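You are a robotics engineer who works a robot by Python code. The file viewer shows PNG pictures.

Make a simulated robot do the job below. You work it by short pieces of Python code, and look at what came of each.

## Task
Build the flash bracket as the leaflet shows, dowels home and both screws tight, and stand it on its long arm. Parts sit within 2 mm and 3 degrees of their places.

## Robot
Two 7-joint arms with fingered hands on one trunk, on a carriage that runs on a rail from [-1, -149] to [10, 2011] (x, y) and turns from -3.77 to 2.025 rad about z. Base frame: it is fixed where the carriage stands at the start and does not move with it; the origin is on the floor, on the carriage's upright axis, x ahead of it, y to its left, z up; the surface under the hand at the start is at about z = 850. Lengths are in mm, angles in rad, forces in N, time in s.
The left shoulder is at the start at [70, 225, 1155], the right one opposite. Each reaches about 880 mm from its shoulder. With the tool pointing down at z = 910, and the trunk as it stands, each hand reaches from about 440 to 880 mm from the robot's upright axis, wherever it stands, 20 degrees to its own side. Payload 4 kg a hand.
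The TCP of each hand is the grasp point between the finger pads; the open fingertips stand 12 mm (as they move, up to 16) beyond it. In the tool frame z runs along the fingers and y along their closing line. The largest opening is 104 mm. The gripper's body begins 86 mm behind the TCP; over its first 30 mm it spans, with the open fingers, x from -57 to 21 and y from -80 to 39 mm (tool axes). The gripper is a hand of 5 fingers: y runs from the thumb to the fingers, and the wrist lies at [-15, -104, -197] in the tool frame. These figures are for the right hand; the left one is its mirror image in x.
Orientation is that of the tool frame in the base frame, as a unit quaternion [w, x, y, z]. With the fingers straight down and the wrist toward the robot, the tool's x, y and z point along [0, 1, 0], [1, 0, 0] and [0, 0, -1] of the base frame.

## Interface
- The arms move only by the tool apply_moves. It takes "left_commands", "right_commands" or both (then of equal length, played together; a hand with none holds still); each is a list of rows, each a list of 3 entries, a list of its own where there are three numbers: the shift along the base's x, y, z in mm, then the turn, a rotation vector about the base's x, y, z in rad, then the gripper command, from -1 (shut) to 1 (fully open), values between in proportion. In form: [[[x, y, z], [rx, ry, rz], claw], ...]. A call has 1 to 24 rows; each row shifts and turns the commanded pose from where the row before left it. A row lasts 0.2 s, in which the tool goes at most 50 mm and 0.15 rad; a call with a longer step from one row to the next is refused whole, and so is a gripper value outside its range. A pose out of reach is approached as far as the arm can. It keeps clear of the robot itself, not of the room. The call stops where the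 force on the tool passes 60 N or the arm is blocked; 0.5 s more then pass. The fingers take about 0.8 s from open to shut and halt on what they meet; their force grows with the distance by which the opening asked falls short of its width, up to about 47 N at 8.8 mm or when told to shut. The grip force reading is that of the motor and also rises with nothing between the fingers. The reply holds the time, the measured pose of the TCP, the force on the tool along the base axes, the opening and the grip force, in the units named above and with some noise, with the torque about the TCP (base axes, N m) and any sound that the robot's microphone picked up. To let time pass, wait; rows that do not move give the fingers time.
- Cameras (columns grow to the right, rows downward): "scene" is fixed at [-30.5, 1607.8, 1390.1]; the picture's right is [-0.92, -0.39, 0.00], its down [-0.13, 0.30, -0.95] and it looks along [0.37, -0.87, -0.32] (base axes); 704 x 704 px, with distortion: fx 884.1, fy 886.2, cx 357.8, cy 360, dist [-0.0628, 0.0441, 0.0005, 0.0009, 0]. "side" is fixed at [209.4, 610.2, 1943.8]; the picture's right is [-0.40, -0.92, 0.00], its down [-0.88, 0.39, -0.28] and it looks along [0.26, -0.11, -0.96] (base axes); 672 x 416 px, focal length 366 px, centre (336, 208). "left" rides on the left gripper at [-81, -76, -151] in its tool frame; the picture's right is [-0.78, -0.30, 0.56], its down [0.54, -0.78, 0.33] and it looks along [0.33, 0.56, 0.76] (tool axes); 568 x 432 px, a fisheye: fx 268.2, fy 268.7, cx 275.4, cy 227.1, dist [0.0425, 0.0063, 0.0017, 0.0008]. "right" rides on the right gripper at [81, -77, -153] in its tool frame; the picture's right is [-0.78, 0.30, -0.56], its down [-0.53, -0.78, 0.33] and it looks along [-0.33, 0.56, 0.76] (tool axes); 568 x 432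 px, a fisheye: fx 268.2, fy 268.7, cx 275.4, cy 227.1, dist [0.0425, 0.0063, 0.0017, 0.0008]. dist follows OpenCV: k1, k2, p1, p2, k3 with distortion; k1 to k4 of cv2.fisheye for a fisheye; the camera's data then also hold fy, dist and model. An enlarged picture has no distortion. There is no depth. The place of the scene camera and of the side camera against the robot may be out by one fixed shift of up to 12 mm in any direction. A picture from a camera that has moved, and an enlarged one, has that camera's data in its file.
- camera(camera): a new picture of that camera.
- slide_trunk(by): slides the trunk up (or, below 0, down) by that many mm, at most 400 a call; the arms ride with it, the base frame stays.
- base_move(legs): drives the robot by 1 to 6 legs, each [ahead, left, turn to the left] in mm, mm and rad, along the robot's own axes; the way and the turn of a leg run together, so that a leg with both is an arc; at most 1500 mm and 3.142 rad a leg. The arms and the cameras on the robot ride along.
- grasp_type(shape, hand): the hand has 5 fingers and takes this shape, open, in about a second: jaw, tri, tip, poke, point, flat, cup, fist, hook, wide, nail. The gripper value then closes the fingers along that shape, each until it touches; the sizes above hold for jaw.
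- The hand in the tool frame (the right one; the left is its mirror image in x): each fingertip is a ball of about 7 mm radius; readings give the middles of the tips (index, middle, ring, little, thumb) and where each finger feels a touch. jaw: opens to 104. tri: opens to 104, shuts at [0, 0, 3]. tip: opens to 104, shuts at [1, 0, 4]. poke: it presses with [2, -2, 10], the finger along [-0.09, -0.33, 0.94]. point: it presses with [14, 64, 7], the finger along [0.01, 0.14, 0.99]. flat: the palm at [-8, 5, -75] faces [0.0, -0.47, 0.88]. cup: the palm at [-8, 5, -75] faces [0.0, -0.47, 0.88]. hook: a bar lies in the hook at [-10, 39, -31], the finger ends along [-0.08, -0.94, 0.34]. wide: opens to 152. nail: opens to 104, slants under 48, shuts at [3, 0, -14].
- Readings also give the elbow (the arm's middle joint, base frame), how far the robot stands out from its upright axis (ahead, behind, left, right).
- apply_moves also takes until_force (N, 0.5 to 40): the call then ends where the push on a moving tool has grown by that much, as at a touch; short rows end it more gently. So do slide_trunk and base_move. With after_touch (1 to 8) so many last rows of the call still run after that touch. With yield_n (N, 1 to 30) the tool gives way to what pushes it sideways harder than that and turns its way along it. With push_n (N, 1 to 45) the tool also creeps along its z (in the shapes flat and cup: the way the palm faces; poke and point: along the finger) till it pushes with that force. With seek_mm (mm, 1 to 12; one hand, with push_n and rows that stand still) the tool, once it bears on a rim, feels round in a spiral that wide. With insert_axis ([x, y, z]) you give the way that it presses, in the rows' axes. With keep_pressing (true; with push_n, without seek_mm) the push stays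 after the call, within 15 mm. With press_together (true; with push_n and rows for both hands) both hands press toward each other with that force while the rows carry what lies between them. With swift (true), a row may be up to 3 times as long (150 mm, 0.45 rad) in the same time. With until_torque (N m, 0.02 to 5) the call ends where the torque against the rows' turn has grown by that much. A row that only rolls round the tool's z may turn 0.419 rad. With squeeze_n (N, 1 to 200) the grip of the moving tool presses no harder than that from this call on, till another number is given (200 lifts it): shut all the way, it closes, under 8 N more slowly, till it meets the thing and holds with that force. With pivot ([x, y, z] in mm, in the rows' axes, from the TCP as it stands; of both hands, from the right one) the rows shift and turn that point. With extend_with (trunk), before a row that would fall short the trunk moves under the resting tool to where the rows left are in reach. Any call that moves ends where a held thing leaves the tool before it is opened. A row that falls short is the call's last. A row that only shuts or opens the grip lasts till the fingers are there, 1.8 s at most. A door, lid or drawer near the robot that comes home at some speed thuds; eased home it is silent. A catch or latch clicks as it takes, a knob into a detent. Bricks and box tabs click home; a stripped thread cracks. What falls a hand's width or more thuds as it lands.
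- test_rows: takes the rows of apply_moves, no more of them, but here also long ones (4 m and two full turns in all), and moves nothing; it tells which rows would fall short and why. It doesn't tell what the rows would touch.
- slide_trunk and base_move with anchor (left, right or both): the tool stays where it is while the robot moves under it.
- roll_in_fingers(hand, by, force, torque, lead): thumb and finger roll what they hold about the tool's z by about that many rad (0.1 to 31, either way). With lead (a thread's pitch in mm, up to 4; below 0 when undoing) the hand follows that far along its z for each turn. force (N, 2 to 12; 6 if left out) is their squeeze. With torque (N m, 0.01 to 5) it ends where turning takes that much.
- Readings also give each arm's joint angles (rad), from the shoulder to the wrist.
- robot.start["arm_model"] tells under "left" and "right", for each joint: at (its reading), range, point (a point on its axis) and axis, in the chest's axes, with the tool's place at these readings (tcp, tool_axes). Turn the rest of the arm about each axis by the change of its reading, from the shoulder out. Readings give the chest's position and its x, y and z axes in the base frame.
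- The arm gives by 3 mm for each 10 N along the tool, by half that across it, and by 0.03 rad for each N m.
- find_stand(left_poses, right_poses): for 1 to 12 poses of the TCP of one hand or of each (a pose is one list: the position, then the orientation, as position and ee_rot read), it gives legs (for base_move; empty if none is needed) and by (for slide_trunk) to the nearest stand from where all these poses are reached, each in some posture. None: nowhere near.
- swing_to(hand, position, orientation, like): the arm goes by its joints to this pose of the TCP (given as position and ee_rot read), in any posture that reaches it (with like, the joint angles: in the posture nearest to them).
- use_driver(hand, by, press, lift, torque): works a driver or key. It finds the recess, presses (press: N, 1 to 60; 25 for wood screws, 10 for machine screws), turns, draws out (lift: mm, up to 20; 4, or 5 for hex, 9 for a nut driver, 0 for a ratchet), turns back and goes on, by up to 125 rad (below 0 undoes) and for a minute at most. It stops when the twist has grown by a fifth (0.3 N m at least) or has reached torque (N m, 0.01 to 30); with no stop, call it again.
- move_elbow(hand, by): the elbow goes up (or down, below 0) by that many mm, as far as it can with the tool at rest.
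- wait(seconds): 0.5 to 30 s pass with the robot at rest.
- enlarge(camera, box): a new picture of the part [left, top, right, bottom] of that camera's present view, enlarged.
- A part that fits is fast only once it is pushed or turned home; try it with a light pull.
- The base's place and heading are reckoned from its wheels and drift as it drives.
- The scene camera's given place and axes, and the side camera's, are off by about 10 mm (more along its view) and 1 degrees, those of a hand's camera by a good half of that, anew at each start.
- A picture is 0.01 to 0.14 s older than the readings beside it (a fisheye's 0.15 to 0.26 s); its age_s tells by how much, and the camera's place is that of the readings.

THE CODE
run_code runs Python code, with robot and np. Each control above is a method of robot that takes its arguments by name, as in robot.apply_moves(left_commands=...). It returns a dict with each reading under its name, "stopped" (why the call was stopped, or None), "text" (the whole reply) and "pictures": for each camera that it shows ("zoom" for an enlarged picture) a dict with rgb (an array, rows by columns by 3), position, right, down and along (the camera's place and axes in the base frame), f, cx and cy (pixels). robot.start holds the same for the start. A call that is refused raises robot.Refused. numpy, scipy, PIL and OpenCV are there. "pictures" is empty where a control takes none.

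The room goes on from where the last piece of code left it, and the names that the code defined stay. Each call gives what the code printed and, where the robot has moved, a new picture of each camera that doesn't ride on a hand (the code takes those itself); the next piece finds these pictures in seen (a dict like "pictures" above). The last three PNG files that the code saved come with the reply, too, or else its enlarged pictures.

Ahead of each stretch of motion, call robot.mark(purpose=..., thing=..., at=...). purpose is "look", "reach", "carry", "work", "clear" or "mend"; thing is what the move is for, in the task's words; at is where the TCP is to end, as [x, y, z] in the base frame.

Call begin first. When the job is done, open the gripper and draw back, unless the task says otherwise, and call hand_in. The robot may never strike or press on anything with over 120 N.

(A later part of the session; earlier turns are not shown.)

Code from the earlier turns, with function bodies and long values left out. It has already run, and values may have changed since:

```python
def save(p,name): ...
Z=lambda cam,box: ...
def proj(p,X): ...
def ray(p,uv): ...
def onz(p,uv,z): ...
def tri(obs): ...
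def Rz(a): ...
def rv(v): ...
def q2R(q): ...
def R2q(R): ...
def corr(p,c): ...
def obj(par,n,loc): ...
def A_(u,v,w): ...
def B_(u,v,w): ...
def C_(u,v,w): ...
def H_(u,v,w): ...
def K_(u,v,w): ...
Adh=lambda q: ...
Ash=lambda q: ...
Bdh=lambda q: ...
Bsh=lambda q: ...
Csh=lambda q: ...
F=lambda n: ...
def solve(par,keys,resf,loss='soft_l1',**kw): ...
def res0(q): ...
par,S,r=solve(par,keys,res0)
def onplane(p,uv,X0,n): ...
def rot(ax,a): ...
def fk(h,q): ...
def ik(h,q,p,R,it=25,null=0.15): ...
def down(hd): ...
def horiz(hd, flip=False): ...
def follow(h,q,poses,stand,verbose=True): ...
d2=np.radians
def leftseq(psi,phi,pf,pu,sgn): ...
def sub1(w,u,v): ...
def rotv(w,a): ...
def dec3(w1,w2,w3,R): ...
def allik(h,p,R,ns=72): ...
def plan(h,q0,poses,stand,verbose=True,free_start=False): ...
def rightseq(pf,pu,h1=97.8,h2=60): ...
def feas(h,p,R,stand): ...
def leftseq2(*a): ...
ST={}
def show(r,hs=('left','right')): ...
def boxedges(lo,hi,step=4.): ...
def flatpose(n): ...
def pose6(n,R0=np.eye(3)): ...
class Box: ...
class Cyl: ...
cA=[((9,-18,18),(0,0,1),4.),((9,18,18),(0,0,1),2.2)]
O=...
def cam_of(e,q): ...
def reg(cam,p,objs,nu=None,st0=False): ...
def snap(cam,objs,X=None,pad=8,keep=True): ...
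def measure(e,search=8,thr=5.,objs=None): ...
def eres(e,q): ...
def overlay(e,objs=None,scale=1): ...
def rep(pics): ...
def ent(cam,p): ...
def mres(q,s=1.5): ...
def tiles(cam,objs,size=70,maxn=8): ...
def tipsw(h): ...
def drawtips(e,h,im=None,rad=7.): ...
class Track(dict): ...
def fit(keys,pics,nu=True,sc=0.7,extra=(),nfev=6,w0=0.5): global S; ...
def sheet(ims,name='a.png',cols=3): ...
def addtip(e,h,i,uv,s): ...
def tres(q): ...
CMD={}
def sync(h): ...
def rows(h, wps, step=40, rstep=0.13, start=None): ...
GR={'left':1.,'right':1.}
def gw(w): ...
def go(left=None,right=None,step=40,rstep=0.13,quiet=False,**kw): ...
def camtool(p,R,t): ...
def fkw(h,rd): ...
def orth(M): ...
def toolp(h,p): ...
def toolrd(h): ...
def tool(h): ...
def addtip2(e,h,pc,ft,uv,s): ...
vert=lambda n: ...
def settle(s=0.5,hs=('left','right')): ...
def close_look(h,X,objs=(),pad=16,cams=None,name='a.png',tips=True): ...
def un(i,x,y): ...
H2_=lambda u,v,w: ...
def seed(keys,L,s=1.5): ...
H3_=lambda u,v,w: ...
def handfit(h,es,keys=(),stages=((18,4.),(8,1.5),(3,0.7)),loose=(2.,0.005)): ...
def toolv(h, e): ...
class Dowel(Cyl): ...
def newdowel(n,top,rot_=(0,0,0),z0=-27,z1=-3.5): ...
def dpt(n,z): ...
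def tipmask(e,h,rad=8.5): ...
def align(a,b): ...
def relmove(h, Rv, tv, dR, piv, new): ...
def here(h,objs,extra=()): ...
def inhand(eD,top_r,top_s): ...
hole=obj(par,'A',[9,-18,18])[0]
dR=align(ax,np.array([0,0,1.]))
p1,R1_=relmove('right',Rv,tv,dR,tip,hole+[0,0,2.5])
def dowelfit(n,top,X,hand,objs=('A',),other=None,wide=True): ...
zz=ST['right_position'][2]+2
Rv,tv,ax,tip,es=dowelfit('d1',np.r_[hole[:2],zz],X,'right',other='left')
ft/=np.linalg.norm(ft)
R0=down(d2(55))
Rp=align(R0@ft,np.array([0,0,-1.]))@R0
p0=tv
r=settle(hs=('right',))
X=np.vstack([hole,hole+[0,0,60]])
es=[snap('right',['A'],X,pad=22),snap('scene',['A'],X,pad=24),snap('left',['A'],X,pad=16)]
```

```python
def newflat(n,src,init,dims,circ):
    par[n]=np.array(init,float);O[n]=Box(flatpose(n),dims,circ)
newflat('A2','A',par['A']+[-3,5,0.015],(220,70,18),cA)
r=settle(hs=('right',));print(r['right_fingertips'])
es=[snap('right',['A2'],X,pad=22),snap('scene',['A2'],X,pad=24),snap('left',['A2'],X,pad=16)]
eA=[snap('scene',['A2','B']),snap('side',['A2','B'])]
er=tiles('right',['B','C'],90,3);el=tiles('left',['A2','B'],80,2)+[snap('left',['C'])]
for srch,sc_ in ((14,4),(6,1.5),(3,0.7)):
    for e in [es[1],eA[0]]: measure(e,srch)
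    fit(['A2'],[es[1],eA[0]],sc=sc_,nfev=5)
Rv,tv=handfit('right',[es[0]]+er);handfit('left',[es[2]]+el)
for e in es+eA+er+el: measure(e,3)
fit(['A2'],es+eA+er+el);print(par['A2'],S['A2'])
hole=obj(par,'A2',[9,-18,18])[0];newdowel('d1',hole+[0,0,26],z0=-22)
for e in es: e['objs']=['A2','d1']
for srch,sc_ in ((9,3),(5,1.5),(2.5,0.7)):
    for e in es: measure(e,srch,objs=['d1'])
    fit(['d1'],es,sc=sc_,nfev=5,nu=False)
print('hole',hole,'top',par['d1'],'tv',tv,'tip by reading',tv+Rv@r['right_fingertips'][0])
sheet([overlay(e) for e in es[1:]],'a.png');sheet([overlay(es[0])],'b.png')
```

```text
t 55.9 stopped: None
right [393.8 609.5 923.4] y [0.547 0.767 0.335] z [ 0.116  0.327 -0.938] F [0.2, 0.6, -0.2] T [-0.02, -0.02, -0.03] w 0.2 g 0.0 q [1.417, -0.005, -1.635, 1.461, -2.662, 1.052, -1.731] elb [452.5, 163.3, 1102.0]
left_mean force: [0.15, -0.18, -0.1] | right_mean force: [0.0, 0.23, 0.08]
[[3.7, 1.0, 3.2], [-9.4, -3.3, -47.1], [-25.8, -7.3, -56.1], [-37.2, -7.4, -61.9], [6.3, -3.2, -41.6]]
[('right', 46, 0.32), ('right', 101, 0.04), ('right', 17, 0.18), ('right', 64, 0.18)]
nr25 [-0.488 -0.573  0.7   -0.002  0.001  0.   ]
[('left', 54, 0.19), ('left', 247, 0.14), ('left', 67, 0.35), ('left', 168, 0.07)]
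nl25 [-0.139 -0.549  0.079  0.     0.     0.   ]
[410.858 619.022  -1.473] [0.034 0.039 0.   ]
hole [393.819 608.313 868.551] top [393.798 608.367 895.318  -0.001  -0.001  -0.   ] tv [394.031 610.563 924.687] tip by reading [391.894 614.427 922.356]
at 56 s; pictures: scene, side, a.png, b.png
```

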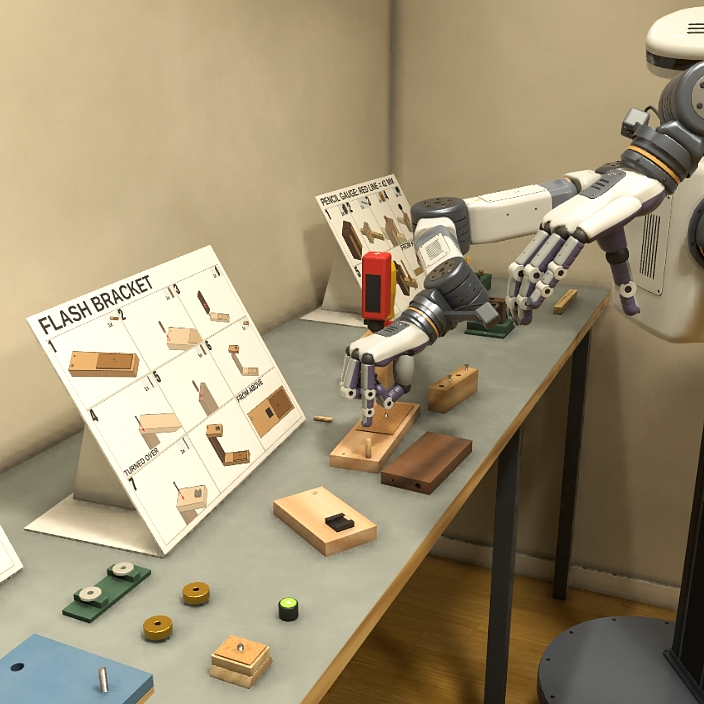

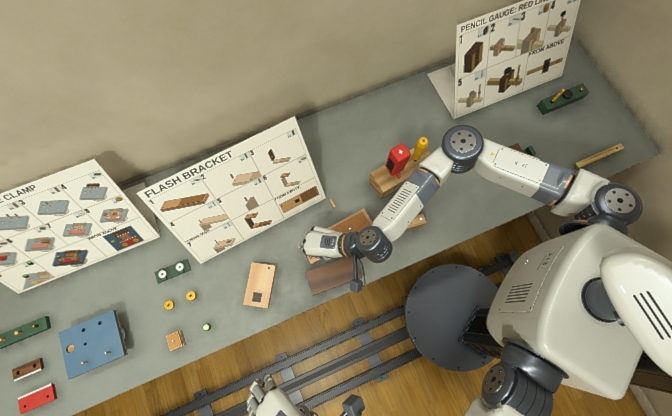

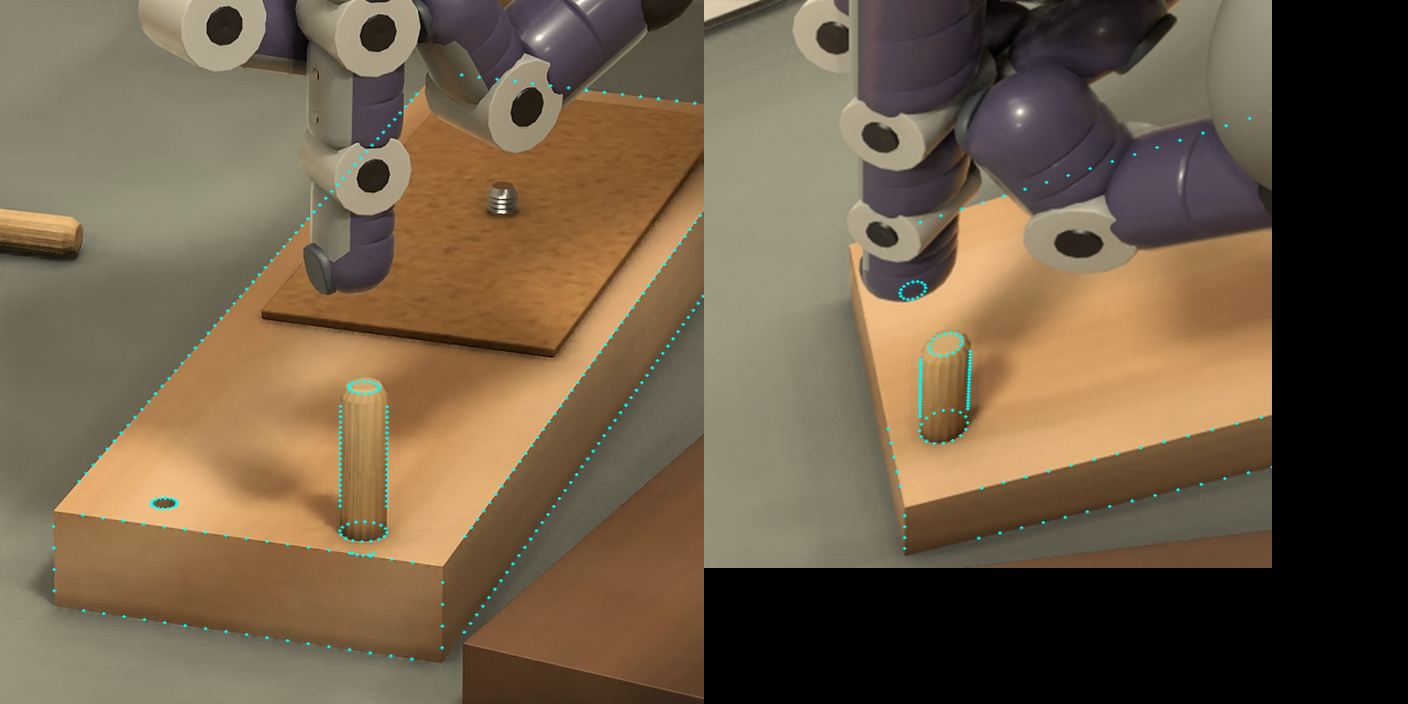

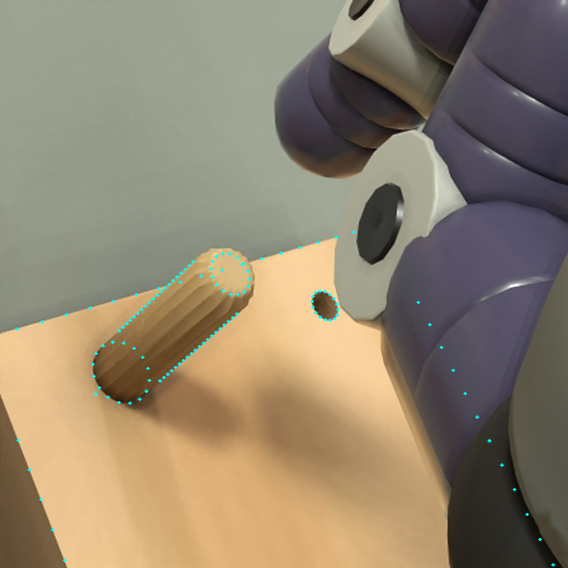

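```python
Xf,e_=tri([(cam_of(es[0],par),(331,121)),(cam_of(es[1],par),(356,255)),(cam_of(es[2],par),(204,260))]);print(Xf,e_,Rv.T@(Xf-tv))
top=par['d1'][:3].copy();d=top+[0,0,6.5+2.5]-Xf;p0=CMD['right'][1]
robot.mark(purpose='work',thing='dowel in the long arm',at=list(map(float,tv+d-[0,0,12])))
r=go(right=[(p0+d*[1,1,0.6],None,None,1),(p0+d,None,None,1),(p0+d-[0,0,20],None,None,10)],until_force=20)
print(r['right_fingertips'])
r=settle(hs=('right',));print(r['right_fingertips'])
def dtop(n,hole,z0):
    par[n][:3]=hole+[0,0,z0];es=[snap('scene',['A2',n],X,pad=24),snap('left',['A2',n],X,pad=16)];sheet([overlay(e,['A2']) for e in es]);return es
es=dtop('d1',hole,18)
```

```text
[393.375 613.909 921.76 ] [0.6348550274689414, 0.4563346687516061, 1.0060540501141249] [2.134 1.216 3.762]
t 59.2 stopped: None
right [392.5 604.3 895.5] y [0.546 0.763 0.347] z [ 0.118  0.34  -0.933] F [2.7, 1.2, 15.3] T [0.01, 0.02, 0.02] w 0.2 g 0.0 q [1.367, 0.007, -1.669, 1.461, -2.738, 1.025, -1.686] elb [450.7, 159.0, 1081.9]
right_touch: [[1.9, -1.2, 7.1], -, -, -, -] | right joints allow a turn about the tool's z of: [1.047, -1.047]
right off cmd [-1.533  0.634  9.848] [ 0.019 -0.005  0.005]
[[1.3, -0.2, 2.7], [-9.4, -3.3, -47.1], [-25.8, -7.3, -56.1], [-37.2, -7.4, -61.9], [6.3, -3.2, -41.6]]
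t 59.7 stopped: None
right [392.1 604.  895.5] y [0.546 0.763 0.347] z [ 0.118  0.34  -0.933] F [1.6, -0.7, 14.6] T [0.03, -0.01, -0.01] w 0.2 g 0.0 q [1.367, 0.007, -1.669, 1.463, -2.738, 1.026, -1.684] elb [450.7, 159.0, 1081.9]
left_mean force: [0.02, 0.1, 0.14] | right_mean force: [0.5, 0.65, 15.27] | right_touch: [[2.3, 0.2, 6.2], -, -, -, -]
[[2.0, 0.5, 3.2], [-9.4, -3.3, -47.1], [-25.8, -7.3, -56.1], [-37.2, -7.4, -61.9], [6.3, -3.2, -41.6]]
at 60 s; pictures: scene, side, a.png
```

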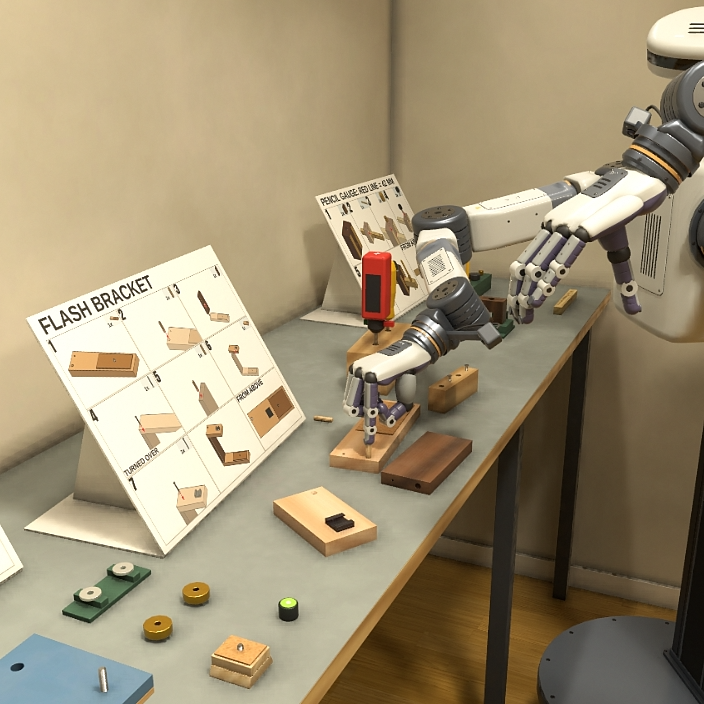

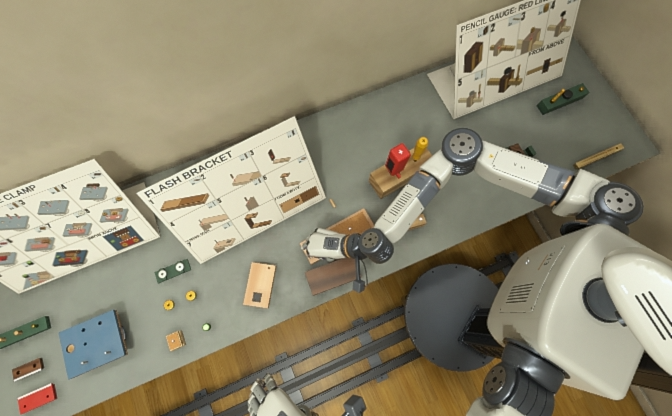

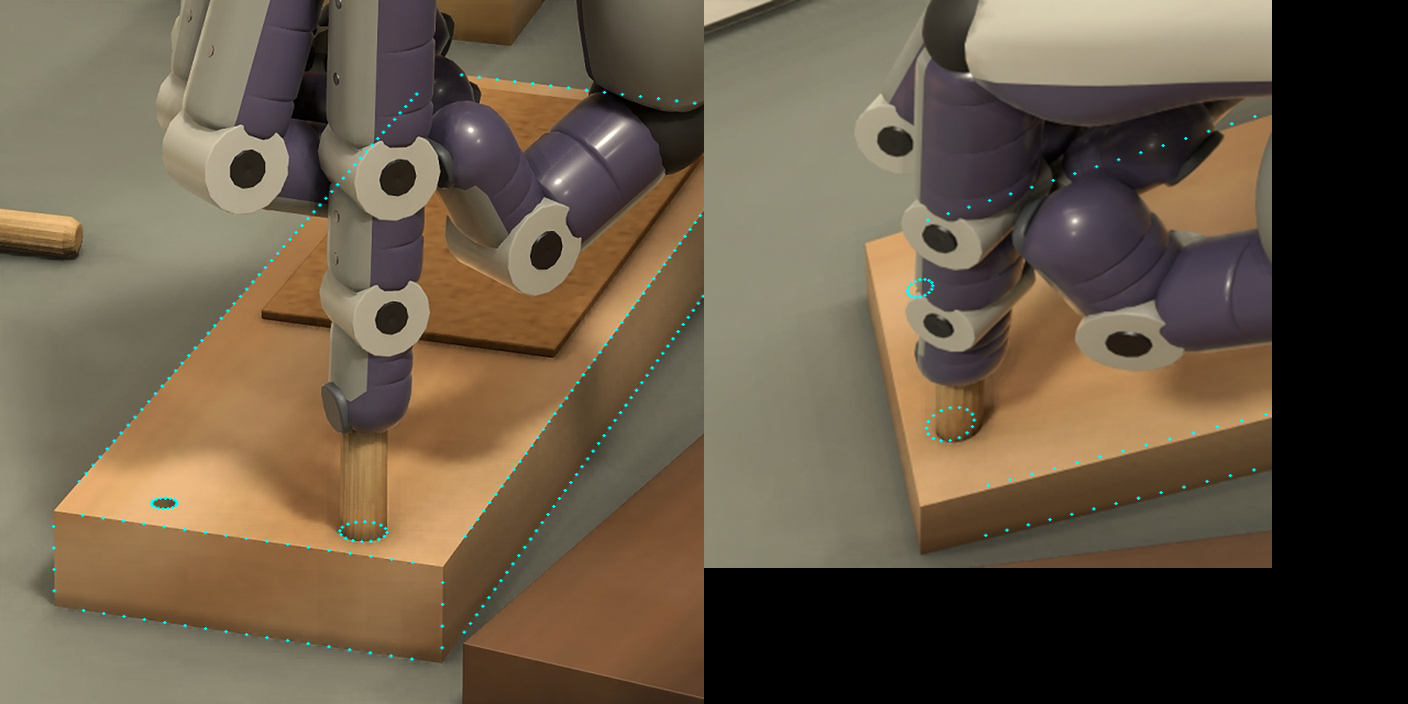

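```python
p0=CMD['right'][1]
r=go(right=[(p0+[1.5,0,-16],None,None,10)],until_force=15)
r=settle(hs=('right',));print(r['right_fingertips'])
es=dtop('d1',hole,18)
```

```text
t 62.4 stopped: stopped in row 10 (right hand): the force on the tool changed by as much as was asked; the commanded pose now lies on the row's line, as far along as the tool got
right [396.2 607.9 892.7] y [0.543 0.757 0.363] z [ 0.126  0.354 -0.927] F [0.4, 0.0, 5.1] T [-0.03, 0.01, 0.03] w 0.2 g 0.0 q [1.36, 0.007, -1.674, 1.454, -2.765, 1.009, -1.67] elb [452.0, 156.0, 1079.8]
right_touch: [[3.0, -4.5, 7.3], -, -, -, -] | right joints allow a turn about the tool's z of: [1.047, -1.047] | stopped in row 10 (right hand): the force on the tool changed by as much as was asked; the commanded pose now lies on the row's line, as far along as the tool got
right off cmd [-0.302  2.192 22.554] [ 0.033 -0.011  0.007]
t 62.9 stopped: None
right [396.5 608.3 892.4] y [0.543 0.758 0.361] z [ 0.124  0.352 -0.928] F [0.1, -0.8, 5.8] T [0.0, 0.02, 0.01] w 0.2 g 0.0 q [1.36, 0.007, -1.674, 1.454, -2.765, 1.009, -1.67] elb [452.0, 156.0, 1079.8]
left_mean force: [0.03, 0.15, 0.27] | right_mean force: [0.06, -0.31, 5.99] | right_touch: [[2.3, -4.0, 7.1], -, -, -, -]
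[[3.4, -0.6, 2.5], [-9.4, -3.3, -47.1], [-25.8, -7.3, -56.1], [-37.2, -7.4, -61.9], [6.3, -3.2, -41.6]]
at 63 s; pictures: scene, side, a.png
```

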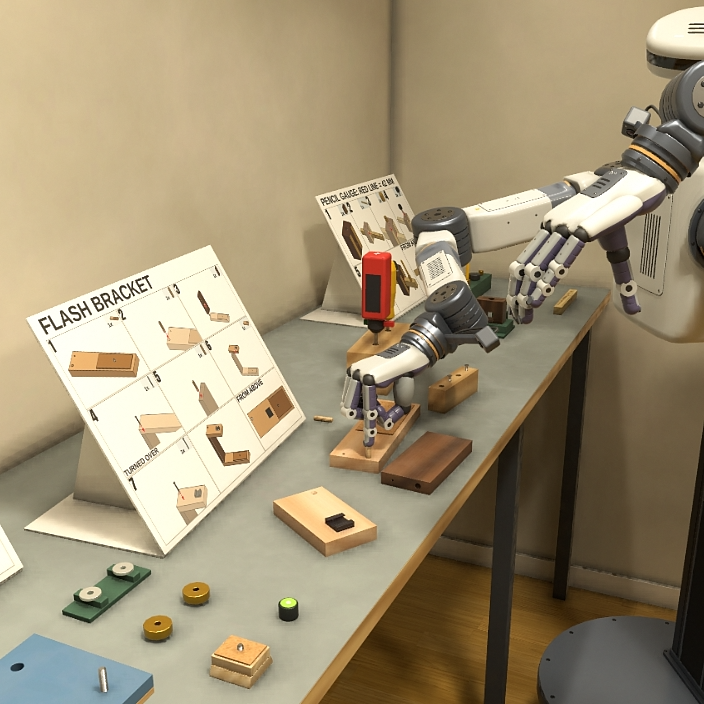

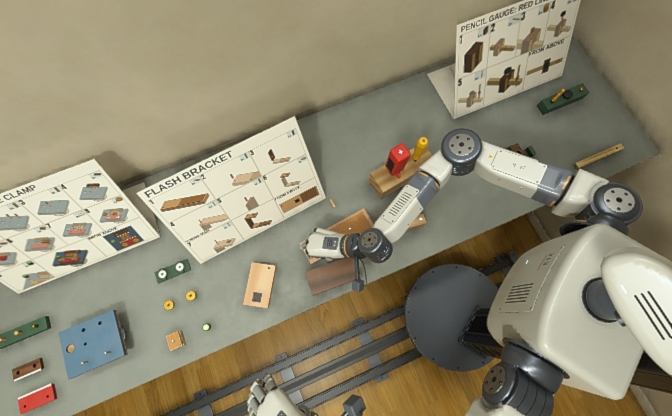

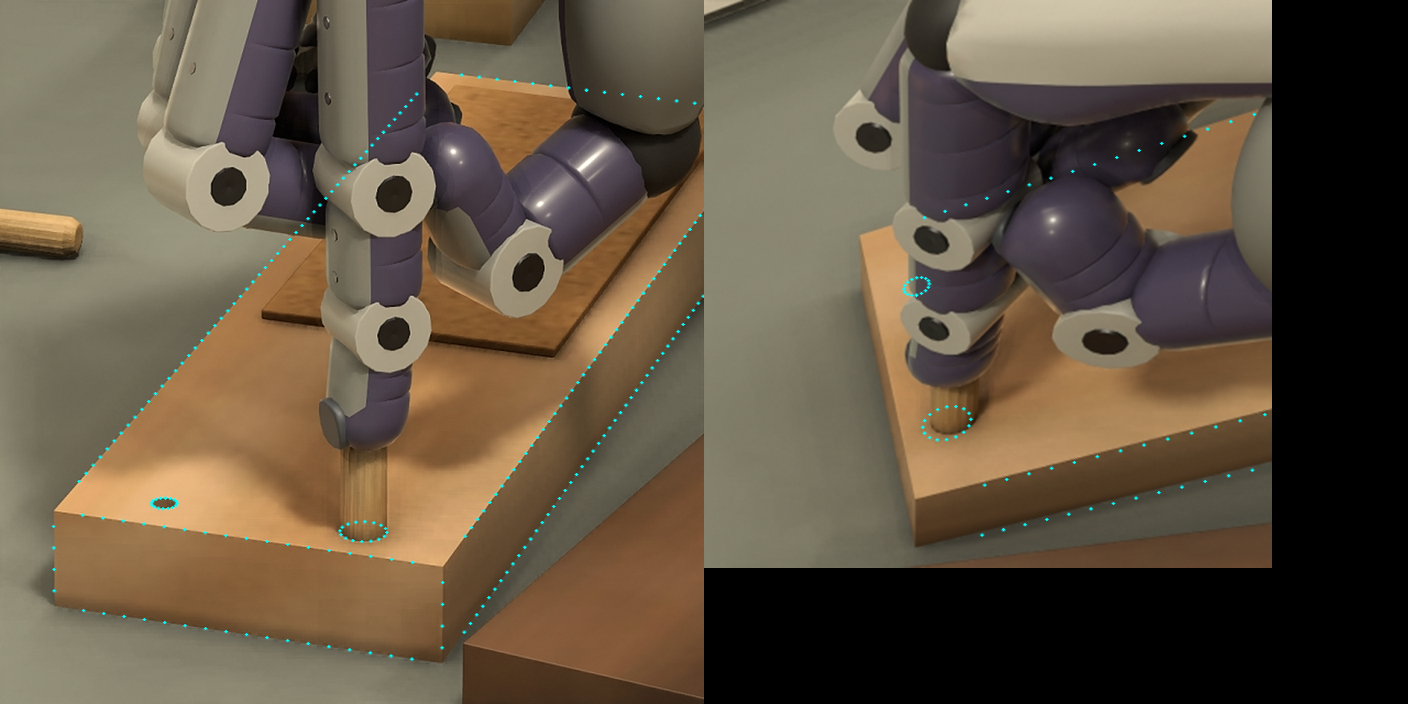

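```python
sync('right');sync('left')
g_=90.;Bc=obj(par,'B',[g_,0,13.6])[0];RB=down(par['B'][2]+np.pi/2);tgB=Bc-1.5*RB[:,1];print(tgB)
p0=CMD['right'][1]
wr=[(p0+[0,0,35],None,None,1),((420,520,1030),down(d2(55)),None,4),((450,430,1110),down(d2(60)),None,3)]
wl=[(CMD['left'][1],None,None,1),((230,640,1060),down(d2(12)),gw(88),4),(tgB+[0,0,45],RB,gw(76),5),(None,None,None,4)]
a,_,_=rows('left',wl);b,_,_=rows('right',wr);b+=[[[0,0,0],[0,0,0],1.]]*(len(a)-len(b))
print(robot.test_rows(left_commands=a,right_commands=b)['text'])
robot.mark(purpose='reach',thing='upright',at=list(map(float,tgB)))
r=go(left=wl,right=wr);print(r['left_fingertips'])
```

```text
[319.45  553.948 864.151]
every row is in reach
left fingertips at the last pose, as now bent (base frame): [[375.0, 546.0, 906.0], [377.0, 563.0, 905.0], [380.0, 580.0, 909.0], [378.0, 595.0, 929.0], [259.0, 559.0, 908.0]]
right fingertips at the last pose, as now bent (base frame): [[446.0, 431.0, 1104.0], [456.0, 425.0, 1153.0], [468.0, 413.0, 1162.0], [478.0, 407.0, 1168.0], [443.0, 432.0, 1147.0]]
t 66.0 stopped: None
left [317.7 553.7 908.9] y [ 0.998 -0.061 -0.006] z [-0.006  0.003 -1.   ] F [-0.3, 0.6, 0.2] T [-0.01, 0.02, 0.01] w 75.3 g 0.1 q [-0.888, 2.274, 0.543, 2.108, 1.208, -0.407, 0.768] elb [-39.6, 660.2, 1287.2]
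right [ 448.8  430.6 1105.5] y [ 0.497  0.868 -0.007] z [-0.    -0.008 -1.   ] F [0.2, 0.7, 0.2] T [-0.01, 0.03, 0.04] w 0.2 g 0.0 q [1.766, 0.393, -1.361, 1.728, -1.834, 1.41, -2.267] elb [503.5, 42.0, 1222.3]
left_mean force: [0.22, -0.28, -0.27] | right_mean force: [-0.05, 0.07, 0.05] | left joints allow a turn about the tool's z of: [0.0, -1.396] | right joints allow a turn about the tool's z of: [2.094, -0.524]
left off cmd [-0.418  0.278  0.373] [0.002 0.006 0.001]
right off cmd [-0.511 -0.027 -2.4  ] [-0.007  0.     0.   ]
[[-6.1, 44.3, 3.7], [10.7, 44.5, 3.8], [27.4, 45.7, 0.2], [42.3, 46.7, -13.8], [0.1, -45.9, 2.7]]
at 66 s; pictures: scene, side
```

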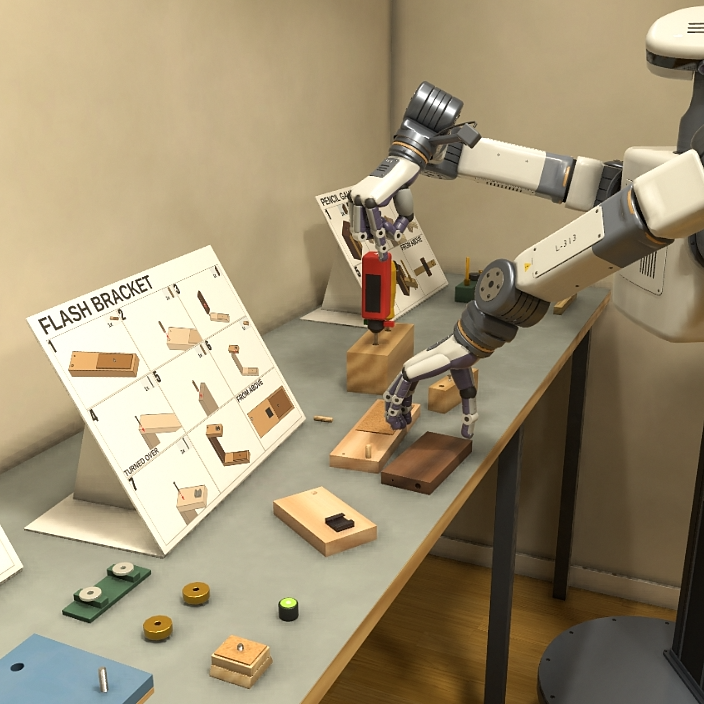

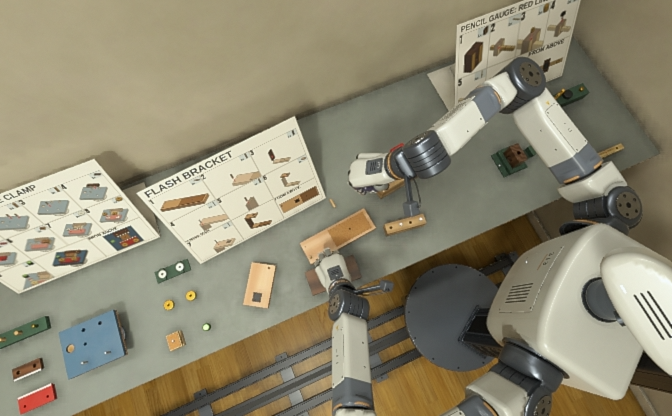

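```python
X=np.vstack([hole,hole+[0,0,30]]);newdowel('d1',hole+[0,0,18],z0=-14)
O['d1'].rings=[(0,2.6)]
es=[snap('scene',['A2','d1'],X,pad=24),snap('right',['A2','d1'],X,pad=24)]
el=tiles('left',['A2','B'],100,5);er=tiles('right',['A2','B','C'],80,4)
Rl,tl=handfit('left',el);Rr,tr_=handfit('right',er)
for srch,sc_ in ((6,2),(2.5,0.7)):
    for e in es: measure(e,srch)
    fit(['d1'],es,sc=sc_,nfev=5,nu=False)
rep(es);print('stands out',par['d1'][:3]-hole,par['d1'][3:]);print('left',tl,Rl,'right',tr_)
sheet([overlay(es[0]),overlay(el[0]),overlay(el[1])])
hdA=par['A2'][2];pBA=obj(par,'A2',[9,0,18+g_])[0];RA=horiz(hdA)
pf=np.array([345,520,par['zt'][0]+150-g_]);psi=d2(-10)
def flipwps(pa,Ra_hd,pb,hb,n=4,rev=False):
    return [(pa+(pb-pa)*k/n,horiz(Ra_hd+(hb-Ra_hd)*k/n)@Rz(np.pi*((n-k) if rev else k)/n),None,1) for k in range(1,n+1)]
w=[(tgB,RB,None,1),(tgB+[0,0,100],RB,None,1),(pBA+[0,0,45],RA,None,2),(pBA,RA,None,1),(pBA+[0,0,50],RA,None,1)]+flipwps(pBA+[0,0,50],hdA,np.r_[pf[:2],1000],psi)+[(pf,None,None,1)]
a,_,_=rows('left',w);print(robot.test_rows(left_commands=a)['text'])
```

```text
[('left', 115, 0.16), ('left', 102, 0.11), ('left', 66, 0.21), ('left', 54, 0.41), ('left', 41, 0.3)]
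nl30 [ 1.382  0.93   0.578  0.    -0.002 -0.002]
[('right', 156, 0.08), ('right', 56, 0.12), ('right', 98, 0.25), ('right', 171, 0.35)]
nr30 [ 0.108 -0.806  0.527 -0.001 -0.001 -0.   ]
[('scene', 211, 0.75), ('right', 79, 0.69)]
stands out [-0.176  0.178 17.824] [-0.06  -0.026 -0.   ]
left [318.272 554.124 908.178] [[ 0.061  0.998 -0.005]
 [ 0.998 -0.061  0.002]
 [ 0.002 -0.005 -1.   ]] right [ 449.668  430.765 1107.397]
sheet scale 0.8522727272727273
left hand would fall short: row 3, 4, 5, 6, 7, 8, 9, 10, 11 (row 3: joint 1, 5 at its end (1 is at the shoulder); short by 3.0 mm and 0.035 rad; another posture of the arm reaches the last pose; with extend_with the robot looks for a place from which the rows are in reach)
left fingertips at the last pose, as now bent (base frame): [[340.0, 477.0, 905.0], [340.0, 477.0, 922.0], [335.0, 476.0, 938.0], [321.0, 478.0, 954.0], [354.0, 567.0, 911.0]]
at 66 s; pictures: scene, side, a.png
```

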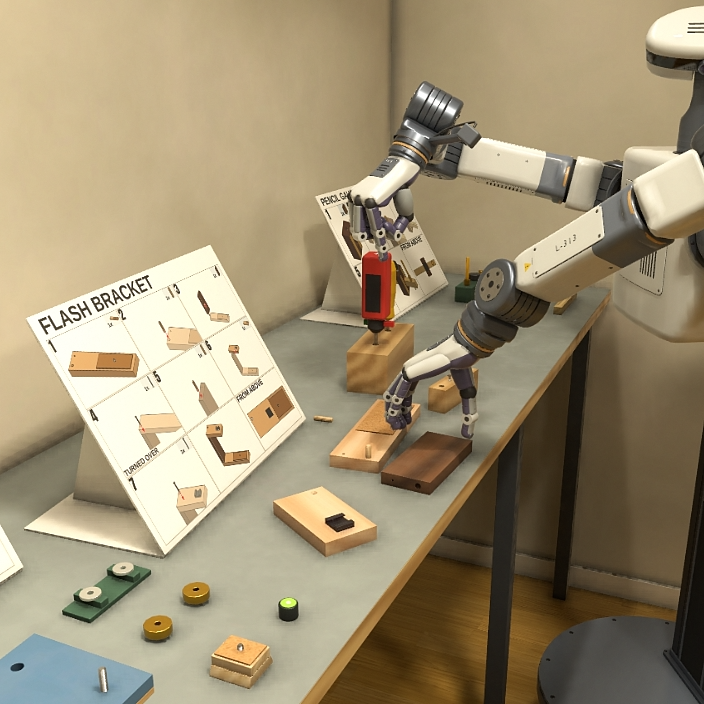

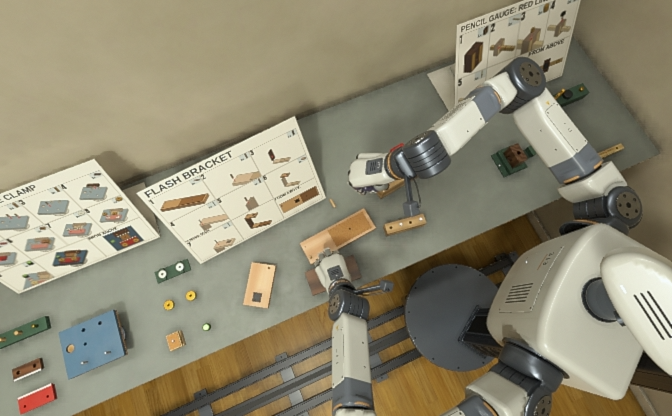

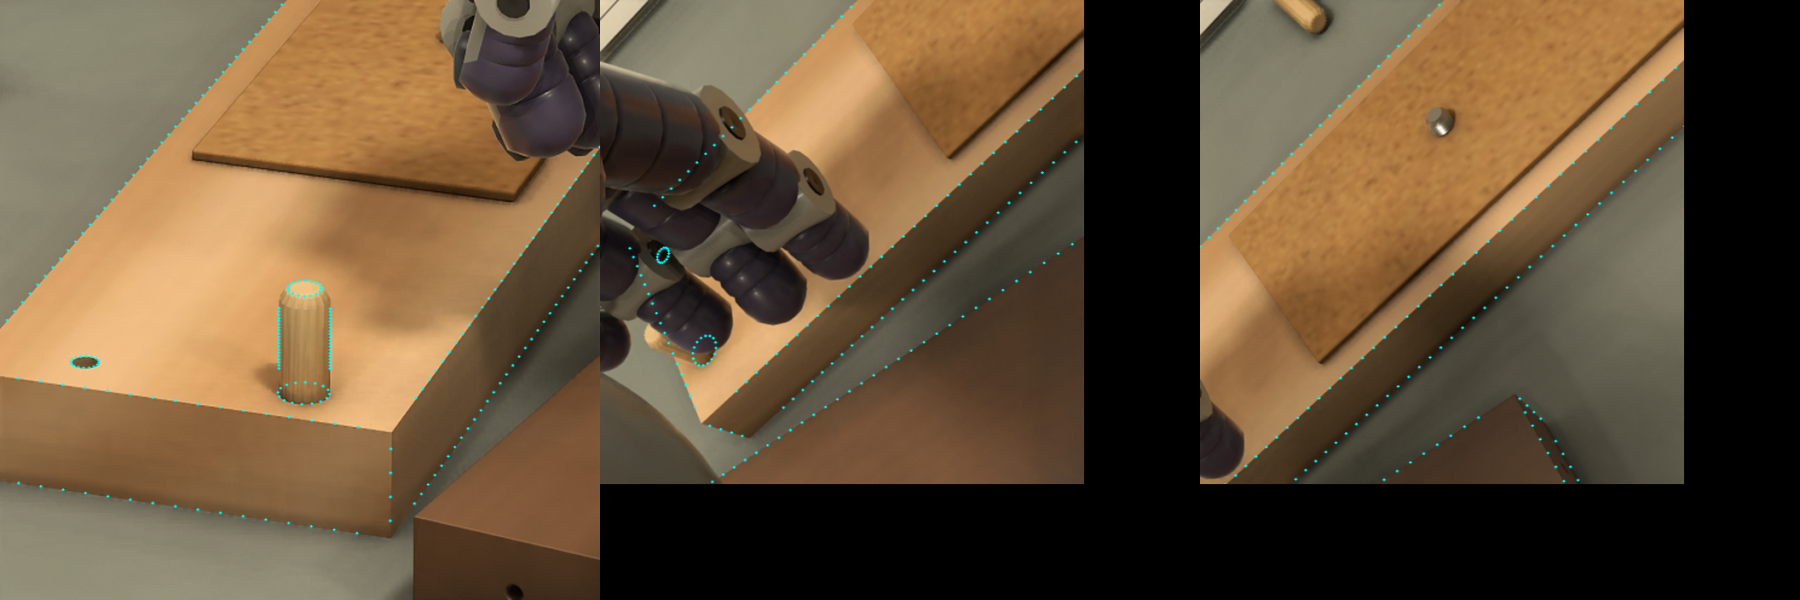

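```python
def chest(): return np.array(ST['chest axes']).T,np.array(ST['chest position'],float)
def iks(h,p,R,ns=72):
    Rc,o=chest();Q,E=allik(h,Rc.T@(np.array(p)-o),Rc.T@R,ns);return Q,E@Rc.T+o
Q,E=iks('left',tl,Rl,48)
for q,e in zip(Q,E): print(np.round(q,2),np.round(e))
```

```text
[ 0.78  0.99 -0.77  2.11  1.09 -1.24  0.29] [ -82.  661. 1022.]
[ 0.94  1.06 -0.98  2.11  1.12 -1.13  0.34] [ -85.  673. 1056.]
[ 1.15  1.11 -1.23  2.11  1.16 -1.03  0.4 ] [ -86.  681. 1092.]
[ 1.4   1.13 -1.53  2.11  1.18 -0.92  0.45] [ -84.  686. 1127.]
[ 1.66  1.12 -1.83  2.11  1.21 -0.81  0.51] [ -79.  687. 1163.]
[ 1.88  1.08 -2.1   2.11  1.22 -0.7   0.57] [ -71.  685. 1198.]
[ 2.06  1.01 -2.32  2.11  1.23 -0.59  0.63] [ -60.  679. 1232.]
[ 2.19  0.93 -2.5   2.11  1.22 -0.48  0.71] [ -46.  669. 1264.]
[ 0.43  0.05  0.12  2.11  0.46 -2.   -0.44] [ 64. 449. 853.]
[ 0.42  0.16  0.05  2.11  0.56 -1.94 -0.33] [ 41. 477. 856.]
[ 0.42  0.27 -0.02  2.11  0.66 -1.87 -0.23] [ 19. 505. 863.]
[ 0.42  0.38 -0.1   2.11  0.74 -1.8  -0.14] [ -2. 533. 874.]
[ 0.44  0.49 -0.17  2.11  0.81 -1.71 -0.05] [-21. 559. 890.]
[ 0.47  0.6  -0.26  2.11  0.88 -1.63  0.03] [-38. 584. 910.]
[ 0.51  0.71 -0.35  2.11  0.94 -1.53  0.1 ] [-53. 607. 934.]
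[ 0.57  0.81 -0.46  2.11  1.   -1.44  0.16] [-65. 628. 961.]
[ 0.66  0.9  -0.6   2.11  1.04 -1.34  0.23] [-75. 646. 990.]
[ 0.78  0.99 -0.77  2.11 -2.06  1.24 -2.86] [ -82.  661. 1022.]
[ 0.94  1.06 -0.98  2.11 -2.02  1.13 -2.8 ] [ -85.  673. 1056.]
[ 1.15  1.11 -1.23  2.11 -1.99  1.03 -2.74] [ -86.  681. 1092.]
[ 1.4   1.13 -1.53  2.11 -1.96  0.92 -2.69] [ -84.  686. 1127.]
[ 1.66  1.12 -1.83  2.11 -1.93  0.81 -2.63] [ -79.  687. 1163.]
[ 1.88  1.08 -2.1   2.11 -1.92  0.7  -2.57] [ -71.  685. 1198.]
[ 2.06  1.01 -2.32  2.11 -1.91  0.59 -2.51] [ -60.  679. 1232.]
[ 2.19  0.93 -2.5   2.11 -1.92  0.48 -2.43] [ -46.  669. 1264.]
[ 0.43  0.05  0.12  2.11 -2.68  2.    2.7 ] [ 64. 449. 853.]
[ 0.42  0.16  0.05  2.11 -2.58  1.94  2.81] [ 41. 477. 856.]
[ 0.42  0.27 -0.02  2.11 -2.48  1.87  2.91] [ 19. 505. 863.]
[ 0.57  0.81 -0.46  2.11 -2.15  1.44 -2.98] [-65. 628. 961.]
[ 0.66  0.9  -0.6   2.11 -2.1   1.34 -2.92] [-75. 646. 990.]
[-1.09  2.13  0.82  2.11  1.23 -0.59  0.63] [ -60.  679. 1232.]
[-0.95  2.21  0.64  2.11  1.22 -0.48  0.71] [ -46.  669. 1264.]
[-0.86  2.31  0.5   2.11  1.19 -0.37  0.81] [ -30.  656. 1294.]
[-0.79  2.41  0.38  2.11  1.1  -0.26  0.97] [ -13.  640. 1321.]
[-0.75  2.51  0.28  2.11  0.86 -0.17  1.27] [   7.  621. 1345.]
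[-1.09  2.13  0.82  2.11 -1.91  0.59 -2.51] [ -60.  679. 1232.]
[-0.95  2.21  0.64  2.11 -1.92  0.48 -2.43] [ -46.  669. 1264.]
[-0.86  2.31  0.5   2.11 -1.95  0.37 -2.33] [ -30.  656. 1294.]
[-0.79  2.41  0.38  2.11 -2.04  0.26 -2.18] [ -13.  640. 1321.]
[-0.75  2.51  0.28  2.11 -2.28  0.17 -1.87] [   7.  621. 1345.]
at 66 s; pictures: none, as the robot has not moved
```

```python
def fkb(h,q):
    Rc,o=chest();p,R,Ps,_=fk(h,q);return Rc@p+o,Rc@R,Ps@Rc.T+o
def nearest(h,p,R,q0):
    Q,E=iks(h,p,R,144);i=np.argmin(((Q-q0)**2).sum(1));return Q[i],E[i]
qa,_=nearest('left',tgB+[0,0,110],RB,np.array(ST['left_joint angles']))
qb,eb=nearest('left',pBA+[0,0,70],RA,np.array([0.6,0.55,-0.19,1.14,2.12,-1.46,0.14]));print(qa,qb,eb)
Bt=np.array([[x,y,z] for x in(-60,90) for y in(-35,35) for z in(-5,14)])
for s in np.linspace(0,1,11):
    p,R,Ps=fkb('left',qa+(qb-qa)*s);C=Bt@R.T+p
    print(round(s,1),np.round(p),'z',np.round(R[:,2],2),'B min',np.round(C.min(0)),'max',np.round(C.max(0)),'wrist',np.round(Ps[5]),'elb',np.round(Ps[3]))
```

```text
[-0.739  2.234  0.597  2.117  1.546 -0.519  0.505] [ 0.768  0.518 -0.227  1.088  2.086 -1.453  0.243] [ 38.787 604.429 953.628]
0.0 [319. 554. 974.] z [-0.  0. -1.] B min [281. 492. 960.] max [360. 646. 979.] wrist [ 216.  576. 1171.] elb [ -65.  653. 1304.]
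0.1 [ 302.  647. 1013.] z [ 0.07 -0.02 -1.  ] B min [250. 581. 994.] max [ 349.  742. 1022.] wrist [ 183.  644. 1202.] elb [-126.  655. 1285.]
0.2 [ 269.  719. 1037.] z [ 0.15 -0.08 -0.99] B min [ 201.  649. 1007.] max [ 326.  816. 1053.] wrist [ 139.  705. 1218.] elb [-176.  653. 1250.]
0.3 [ 233.  769. 1041.] z [ 0.24 -0.17 -0.95] B min [156. 699. 999.] max [ 297.  862. 1067.] wrist [  92.  756. 1214.] elb [-210.  649. 1203.]
0.4 [ 208.  797. 1029.] z [ 0.35 -0.3  -0.89] B min [128. 729. 974.] max [ 273.  883. 1063.] wrist [  54.  796. 1191.] elb [-226.  645. 1149.]
0.5 [ 202.  805. 1007.] z [ 0.44 -0.44 -0.78] B min [125. 742. 940.] max [ 266.  881. 1049.] wrist [  33.  827. 1153.] elb [-221.  641. 1092.]
0.6 [218. 795. 985.] z [ 0.5  -0.59 -0.63] B min [147. 738. 904.] max [ 280.  859. 1037.] wrist [  37.  846. 1106.] elb [-197.  637. 1039.]
0.7 [255. 769. 972.] z [ 0.5  -0.74 -0.45] B min [192. 720. 881.] max [ 312.  820. 1031.] wrist [  69.  854. 1061.] elb [-154.  634.  995.]
0.8 [306. 728. 973.] z [ 0.44 -0.86 -0.27] B min [252. 689. 879.] max [ 356.  766. 1036.] wrist [ 125.  850. 1026.] elb [-98. 628. 964.]
0.9 [361. 675. 992.] z [ 0.3  -0.95 -0.11] B min [316. 646. 899.] max [ 405.  698. 1055.] wrist [ 202.  831. 1008.] elb [-31. 619. 950.]
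1.0 [ 412.  610. 1028.] z [ 0.1 -1.   0. ] B min [376. 593. 938.] max [ 448.  618. 1088.] wrist [ 289.  796. 1014.] elb [ 39. 604. 954.]
at 66 s; pictures: none, as the robot has not moved
```

```python
CMD['left']=(Rl,tl)
r=go(left=[(Bc+[0,0,22],RB,None,1),(Bc,RB,None,3),(None,None,None,2)],until_force=6)
print(r['left_fingertips'])
el=tiles('left',['A2','B'],100,5);Rl,tl=handfit('left',el);print(tl,Bc)
e=snap('scene',['A2','B']);sheet([overlay(e),overlay(el[0])])
```

```text
t 68.4 stopped: None
left [320.7 556.2 866.5] y [ 0.998 -0.069  0.001] z [ 0.002  0.007 -1.   ] F [-0.3, -0.3, -0.4] T [0.0, -0.01, -0.04] w 75.3 g 0.0 q [-1.059, 2.251, 0.611, 2.072, 0.991, -0.405, 0.887] elb [-28.7, 672.4, 1251.0]
left_mean force: [-0.11, -0.19, -0.18] | right_mean force: [0.44, -0.07, -0.56] | left joints allow a turn about the tool's z of: [0.175, -1.222]
left off cmd [0.779 0.088 2.395] [ 0.004 -0.003 -0.006]
[[-6.1, 44.3, 3.7], [10.7, 44.5, 3.8], [27.4, 45.7, 0.2], [42.2, 47.5, -13.9], [0.1, -45.9, 2.7]]
[('left', 67, 0.24), ('left', 21, 0.45), ('left', 84, 0.07), ('left', 68, 0.12), ('left', 34, 0.44)]
nl31 [ 0.367  1.414  0.057 -0.002 -0.001 -0.001]
[320.269 554.981 865.89 ] [320.947 553.851 864.151]
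at 68 s; pictures: scene, side, a.png
```

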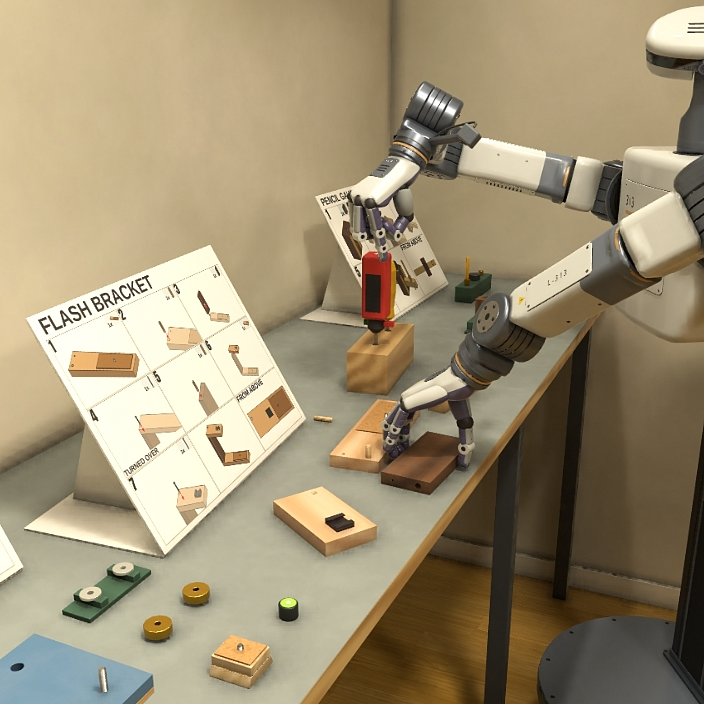

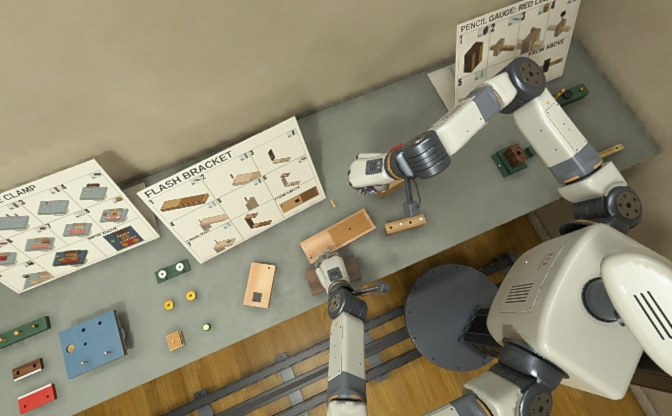

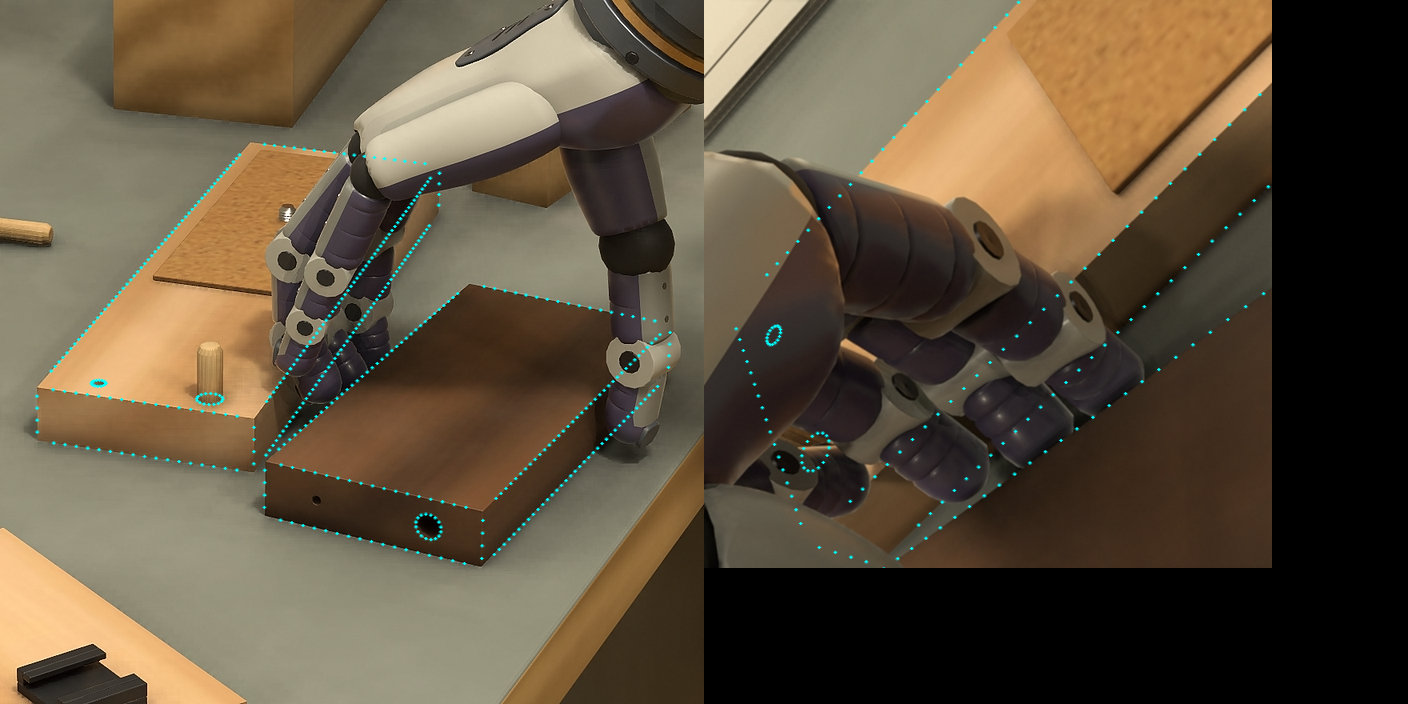

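```python
r=go(left=[(CMD['left'][1]+[0.5,0,-2.7],None,None,1),(None,None,None,1),(None,None,-1,1),(None,None,-1,4)],squeeze_n=35)
print(r['left_fingertips'])
e=snap('scene',['A2','B']);e2_=snap('left',['B'],tipsw('left'),pad=20);sheet([overlay(e),overlay(e2_)])
```

```text
t 70.4 stopped: None
left [320.6 554.3 863. ] y [ 0.998 -0.071  0.001] z [ 0.002  0.007 -1.   ] F [0.0, 0.1, 0.2] T [0.0, 0.03, 0.0] w 54.9 g 35.3 q [-1.07, 2.253, 0.614, 2.07, 0.981, -0.405, 0.892] elb [-28.1, 672.4, 1248.3]
left_mean force: [-0.35, -0.15, 0.67] | left_touch: [[-5.7, 36.4, 3.5], [10.6, 36.2, 3.2], [27.9, 35.1, 1.0], -, [-1.3, -34.2, 2.4]] | right_mean force: [0.2, 0.15, 0.14] | left joints allow a turn about the tool's z of: [0.175, -1.047]
left off cmd [-0.084  1.606  2.015] [ 0.003 -0.001 -0.007]
[[-5.7, 41.0, 4.0], [11.8, 40.2, 4.5], [27.9, 40.5, 0.1], [42.6, 35.9, -11.6], [-0.9, -38.9, 3.2]]
at 70 s; pictures: scene, side, a.png
```

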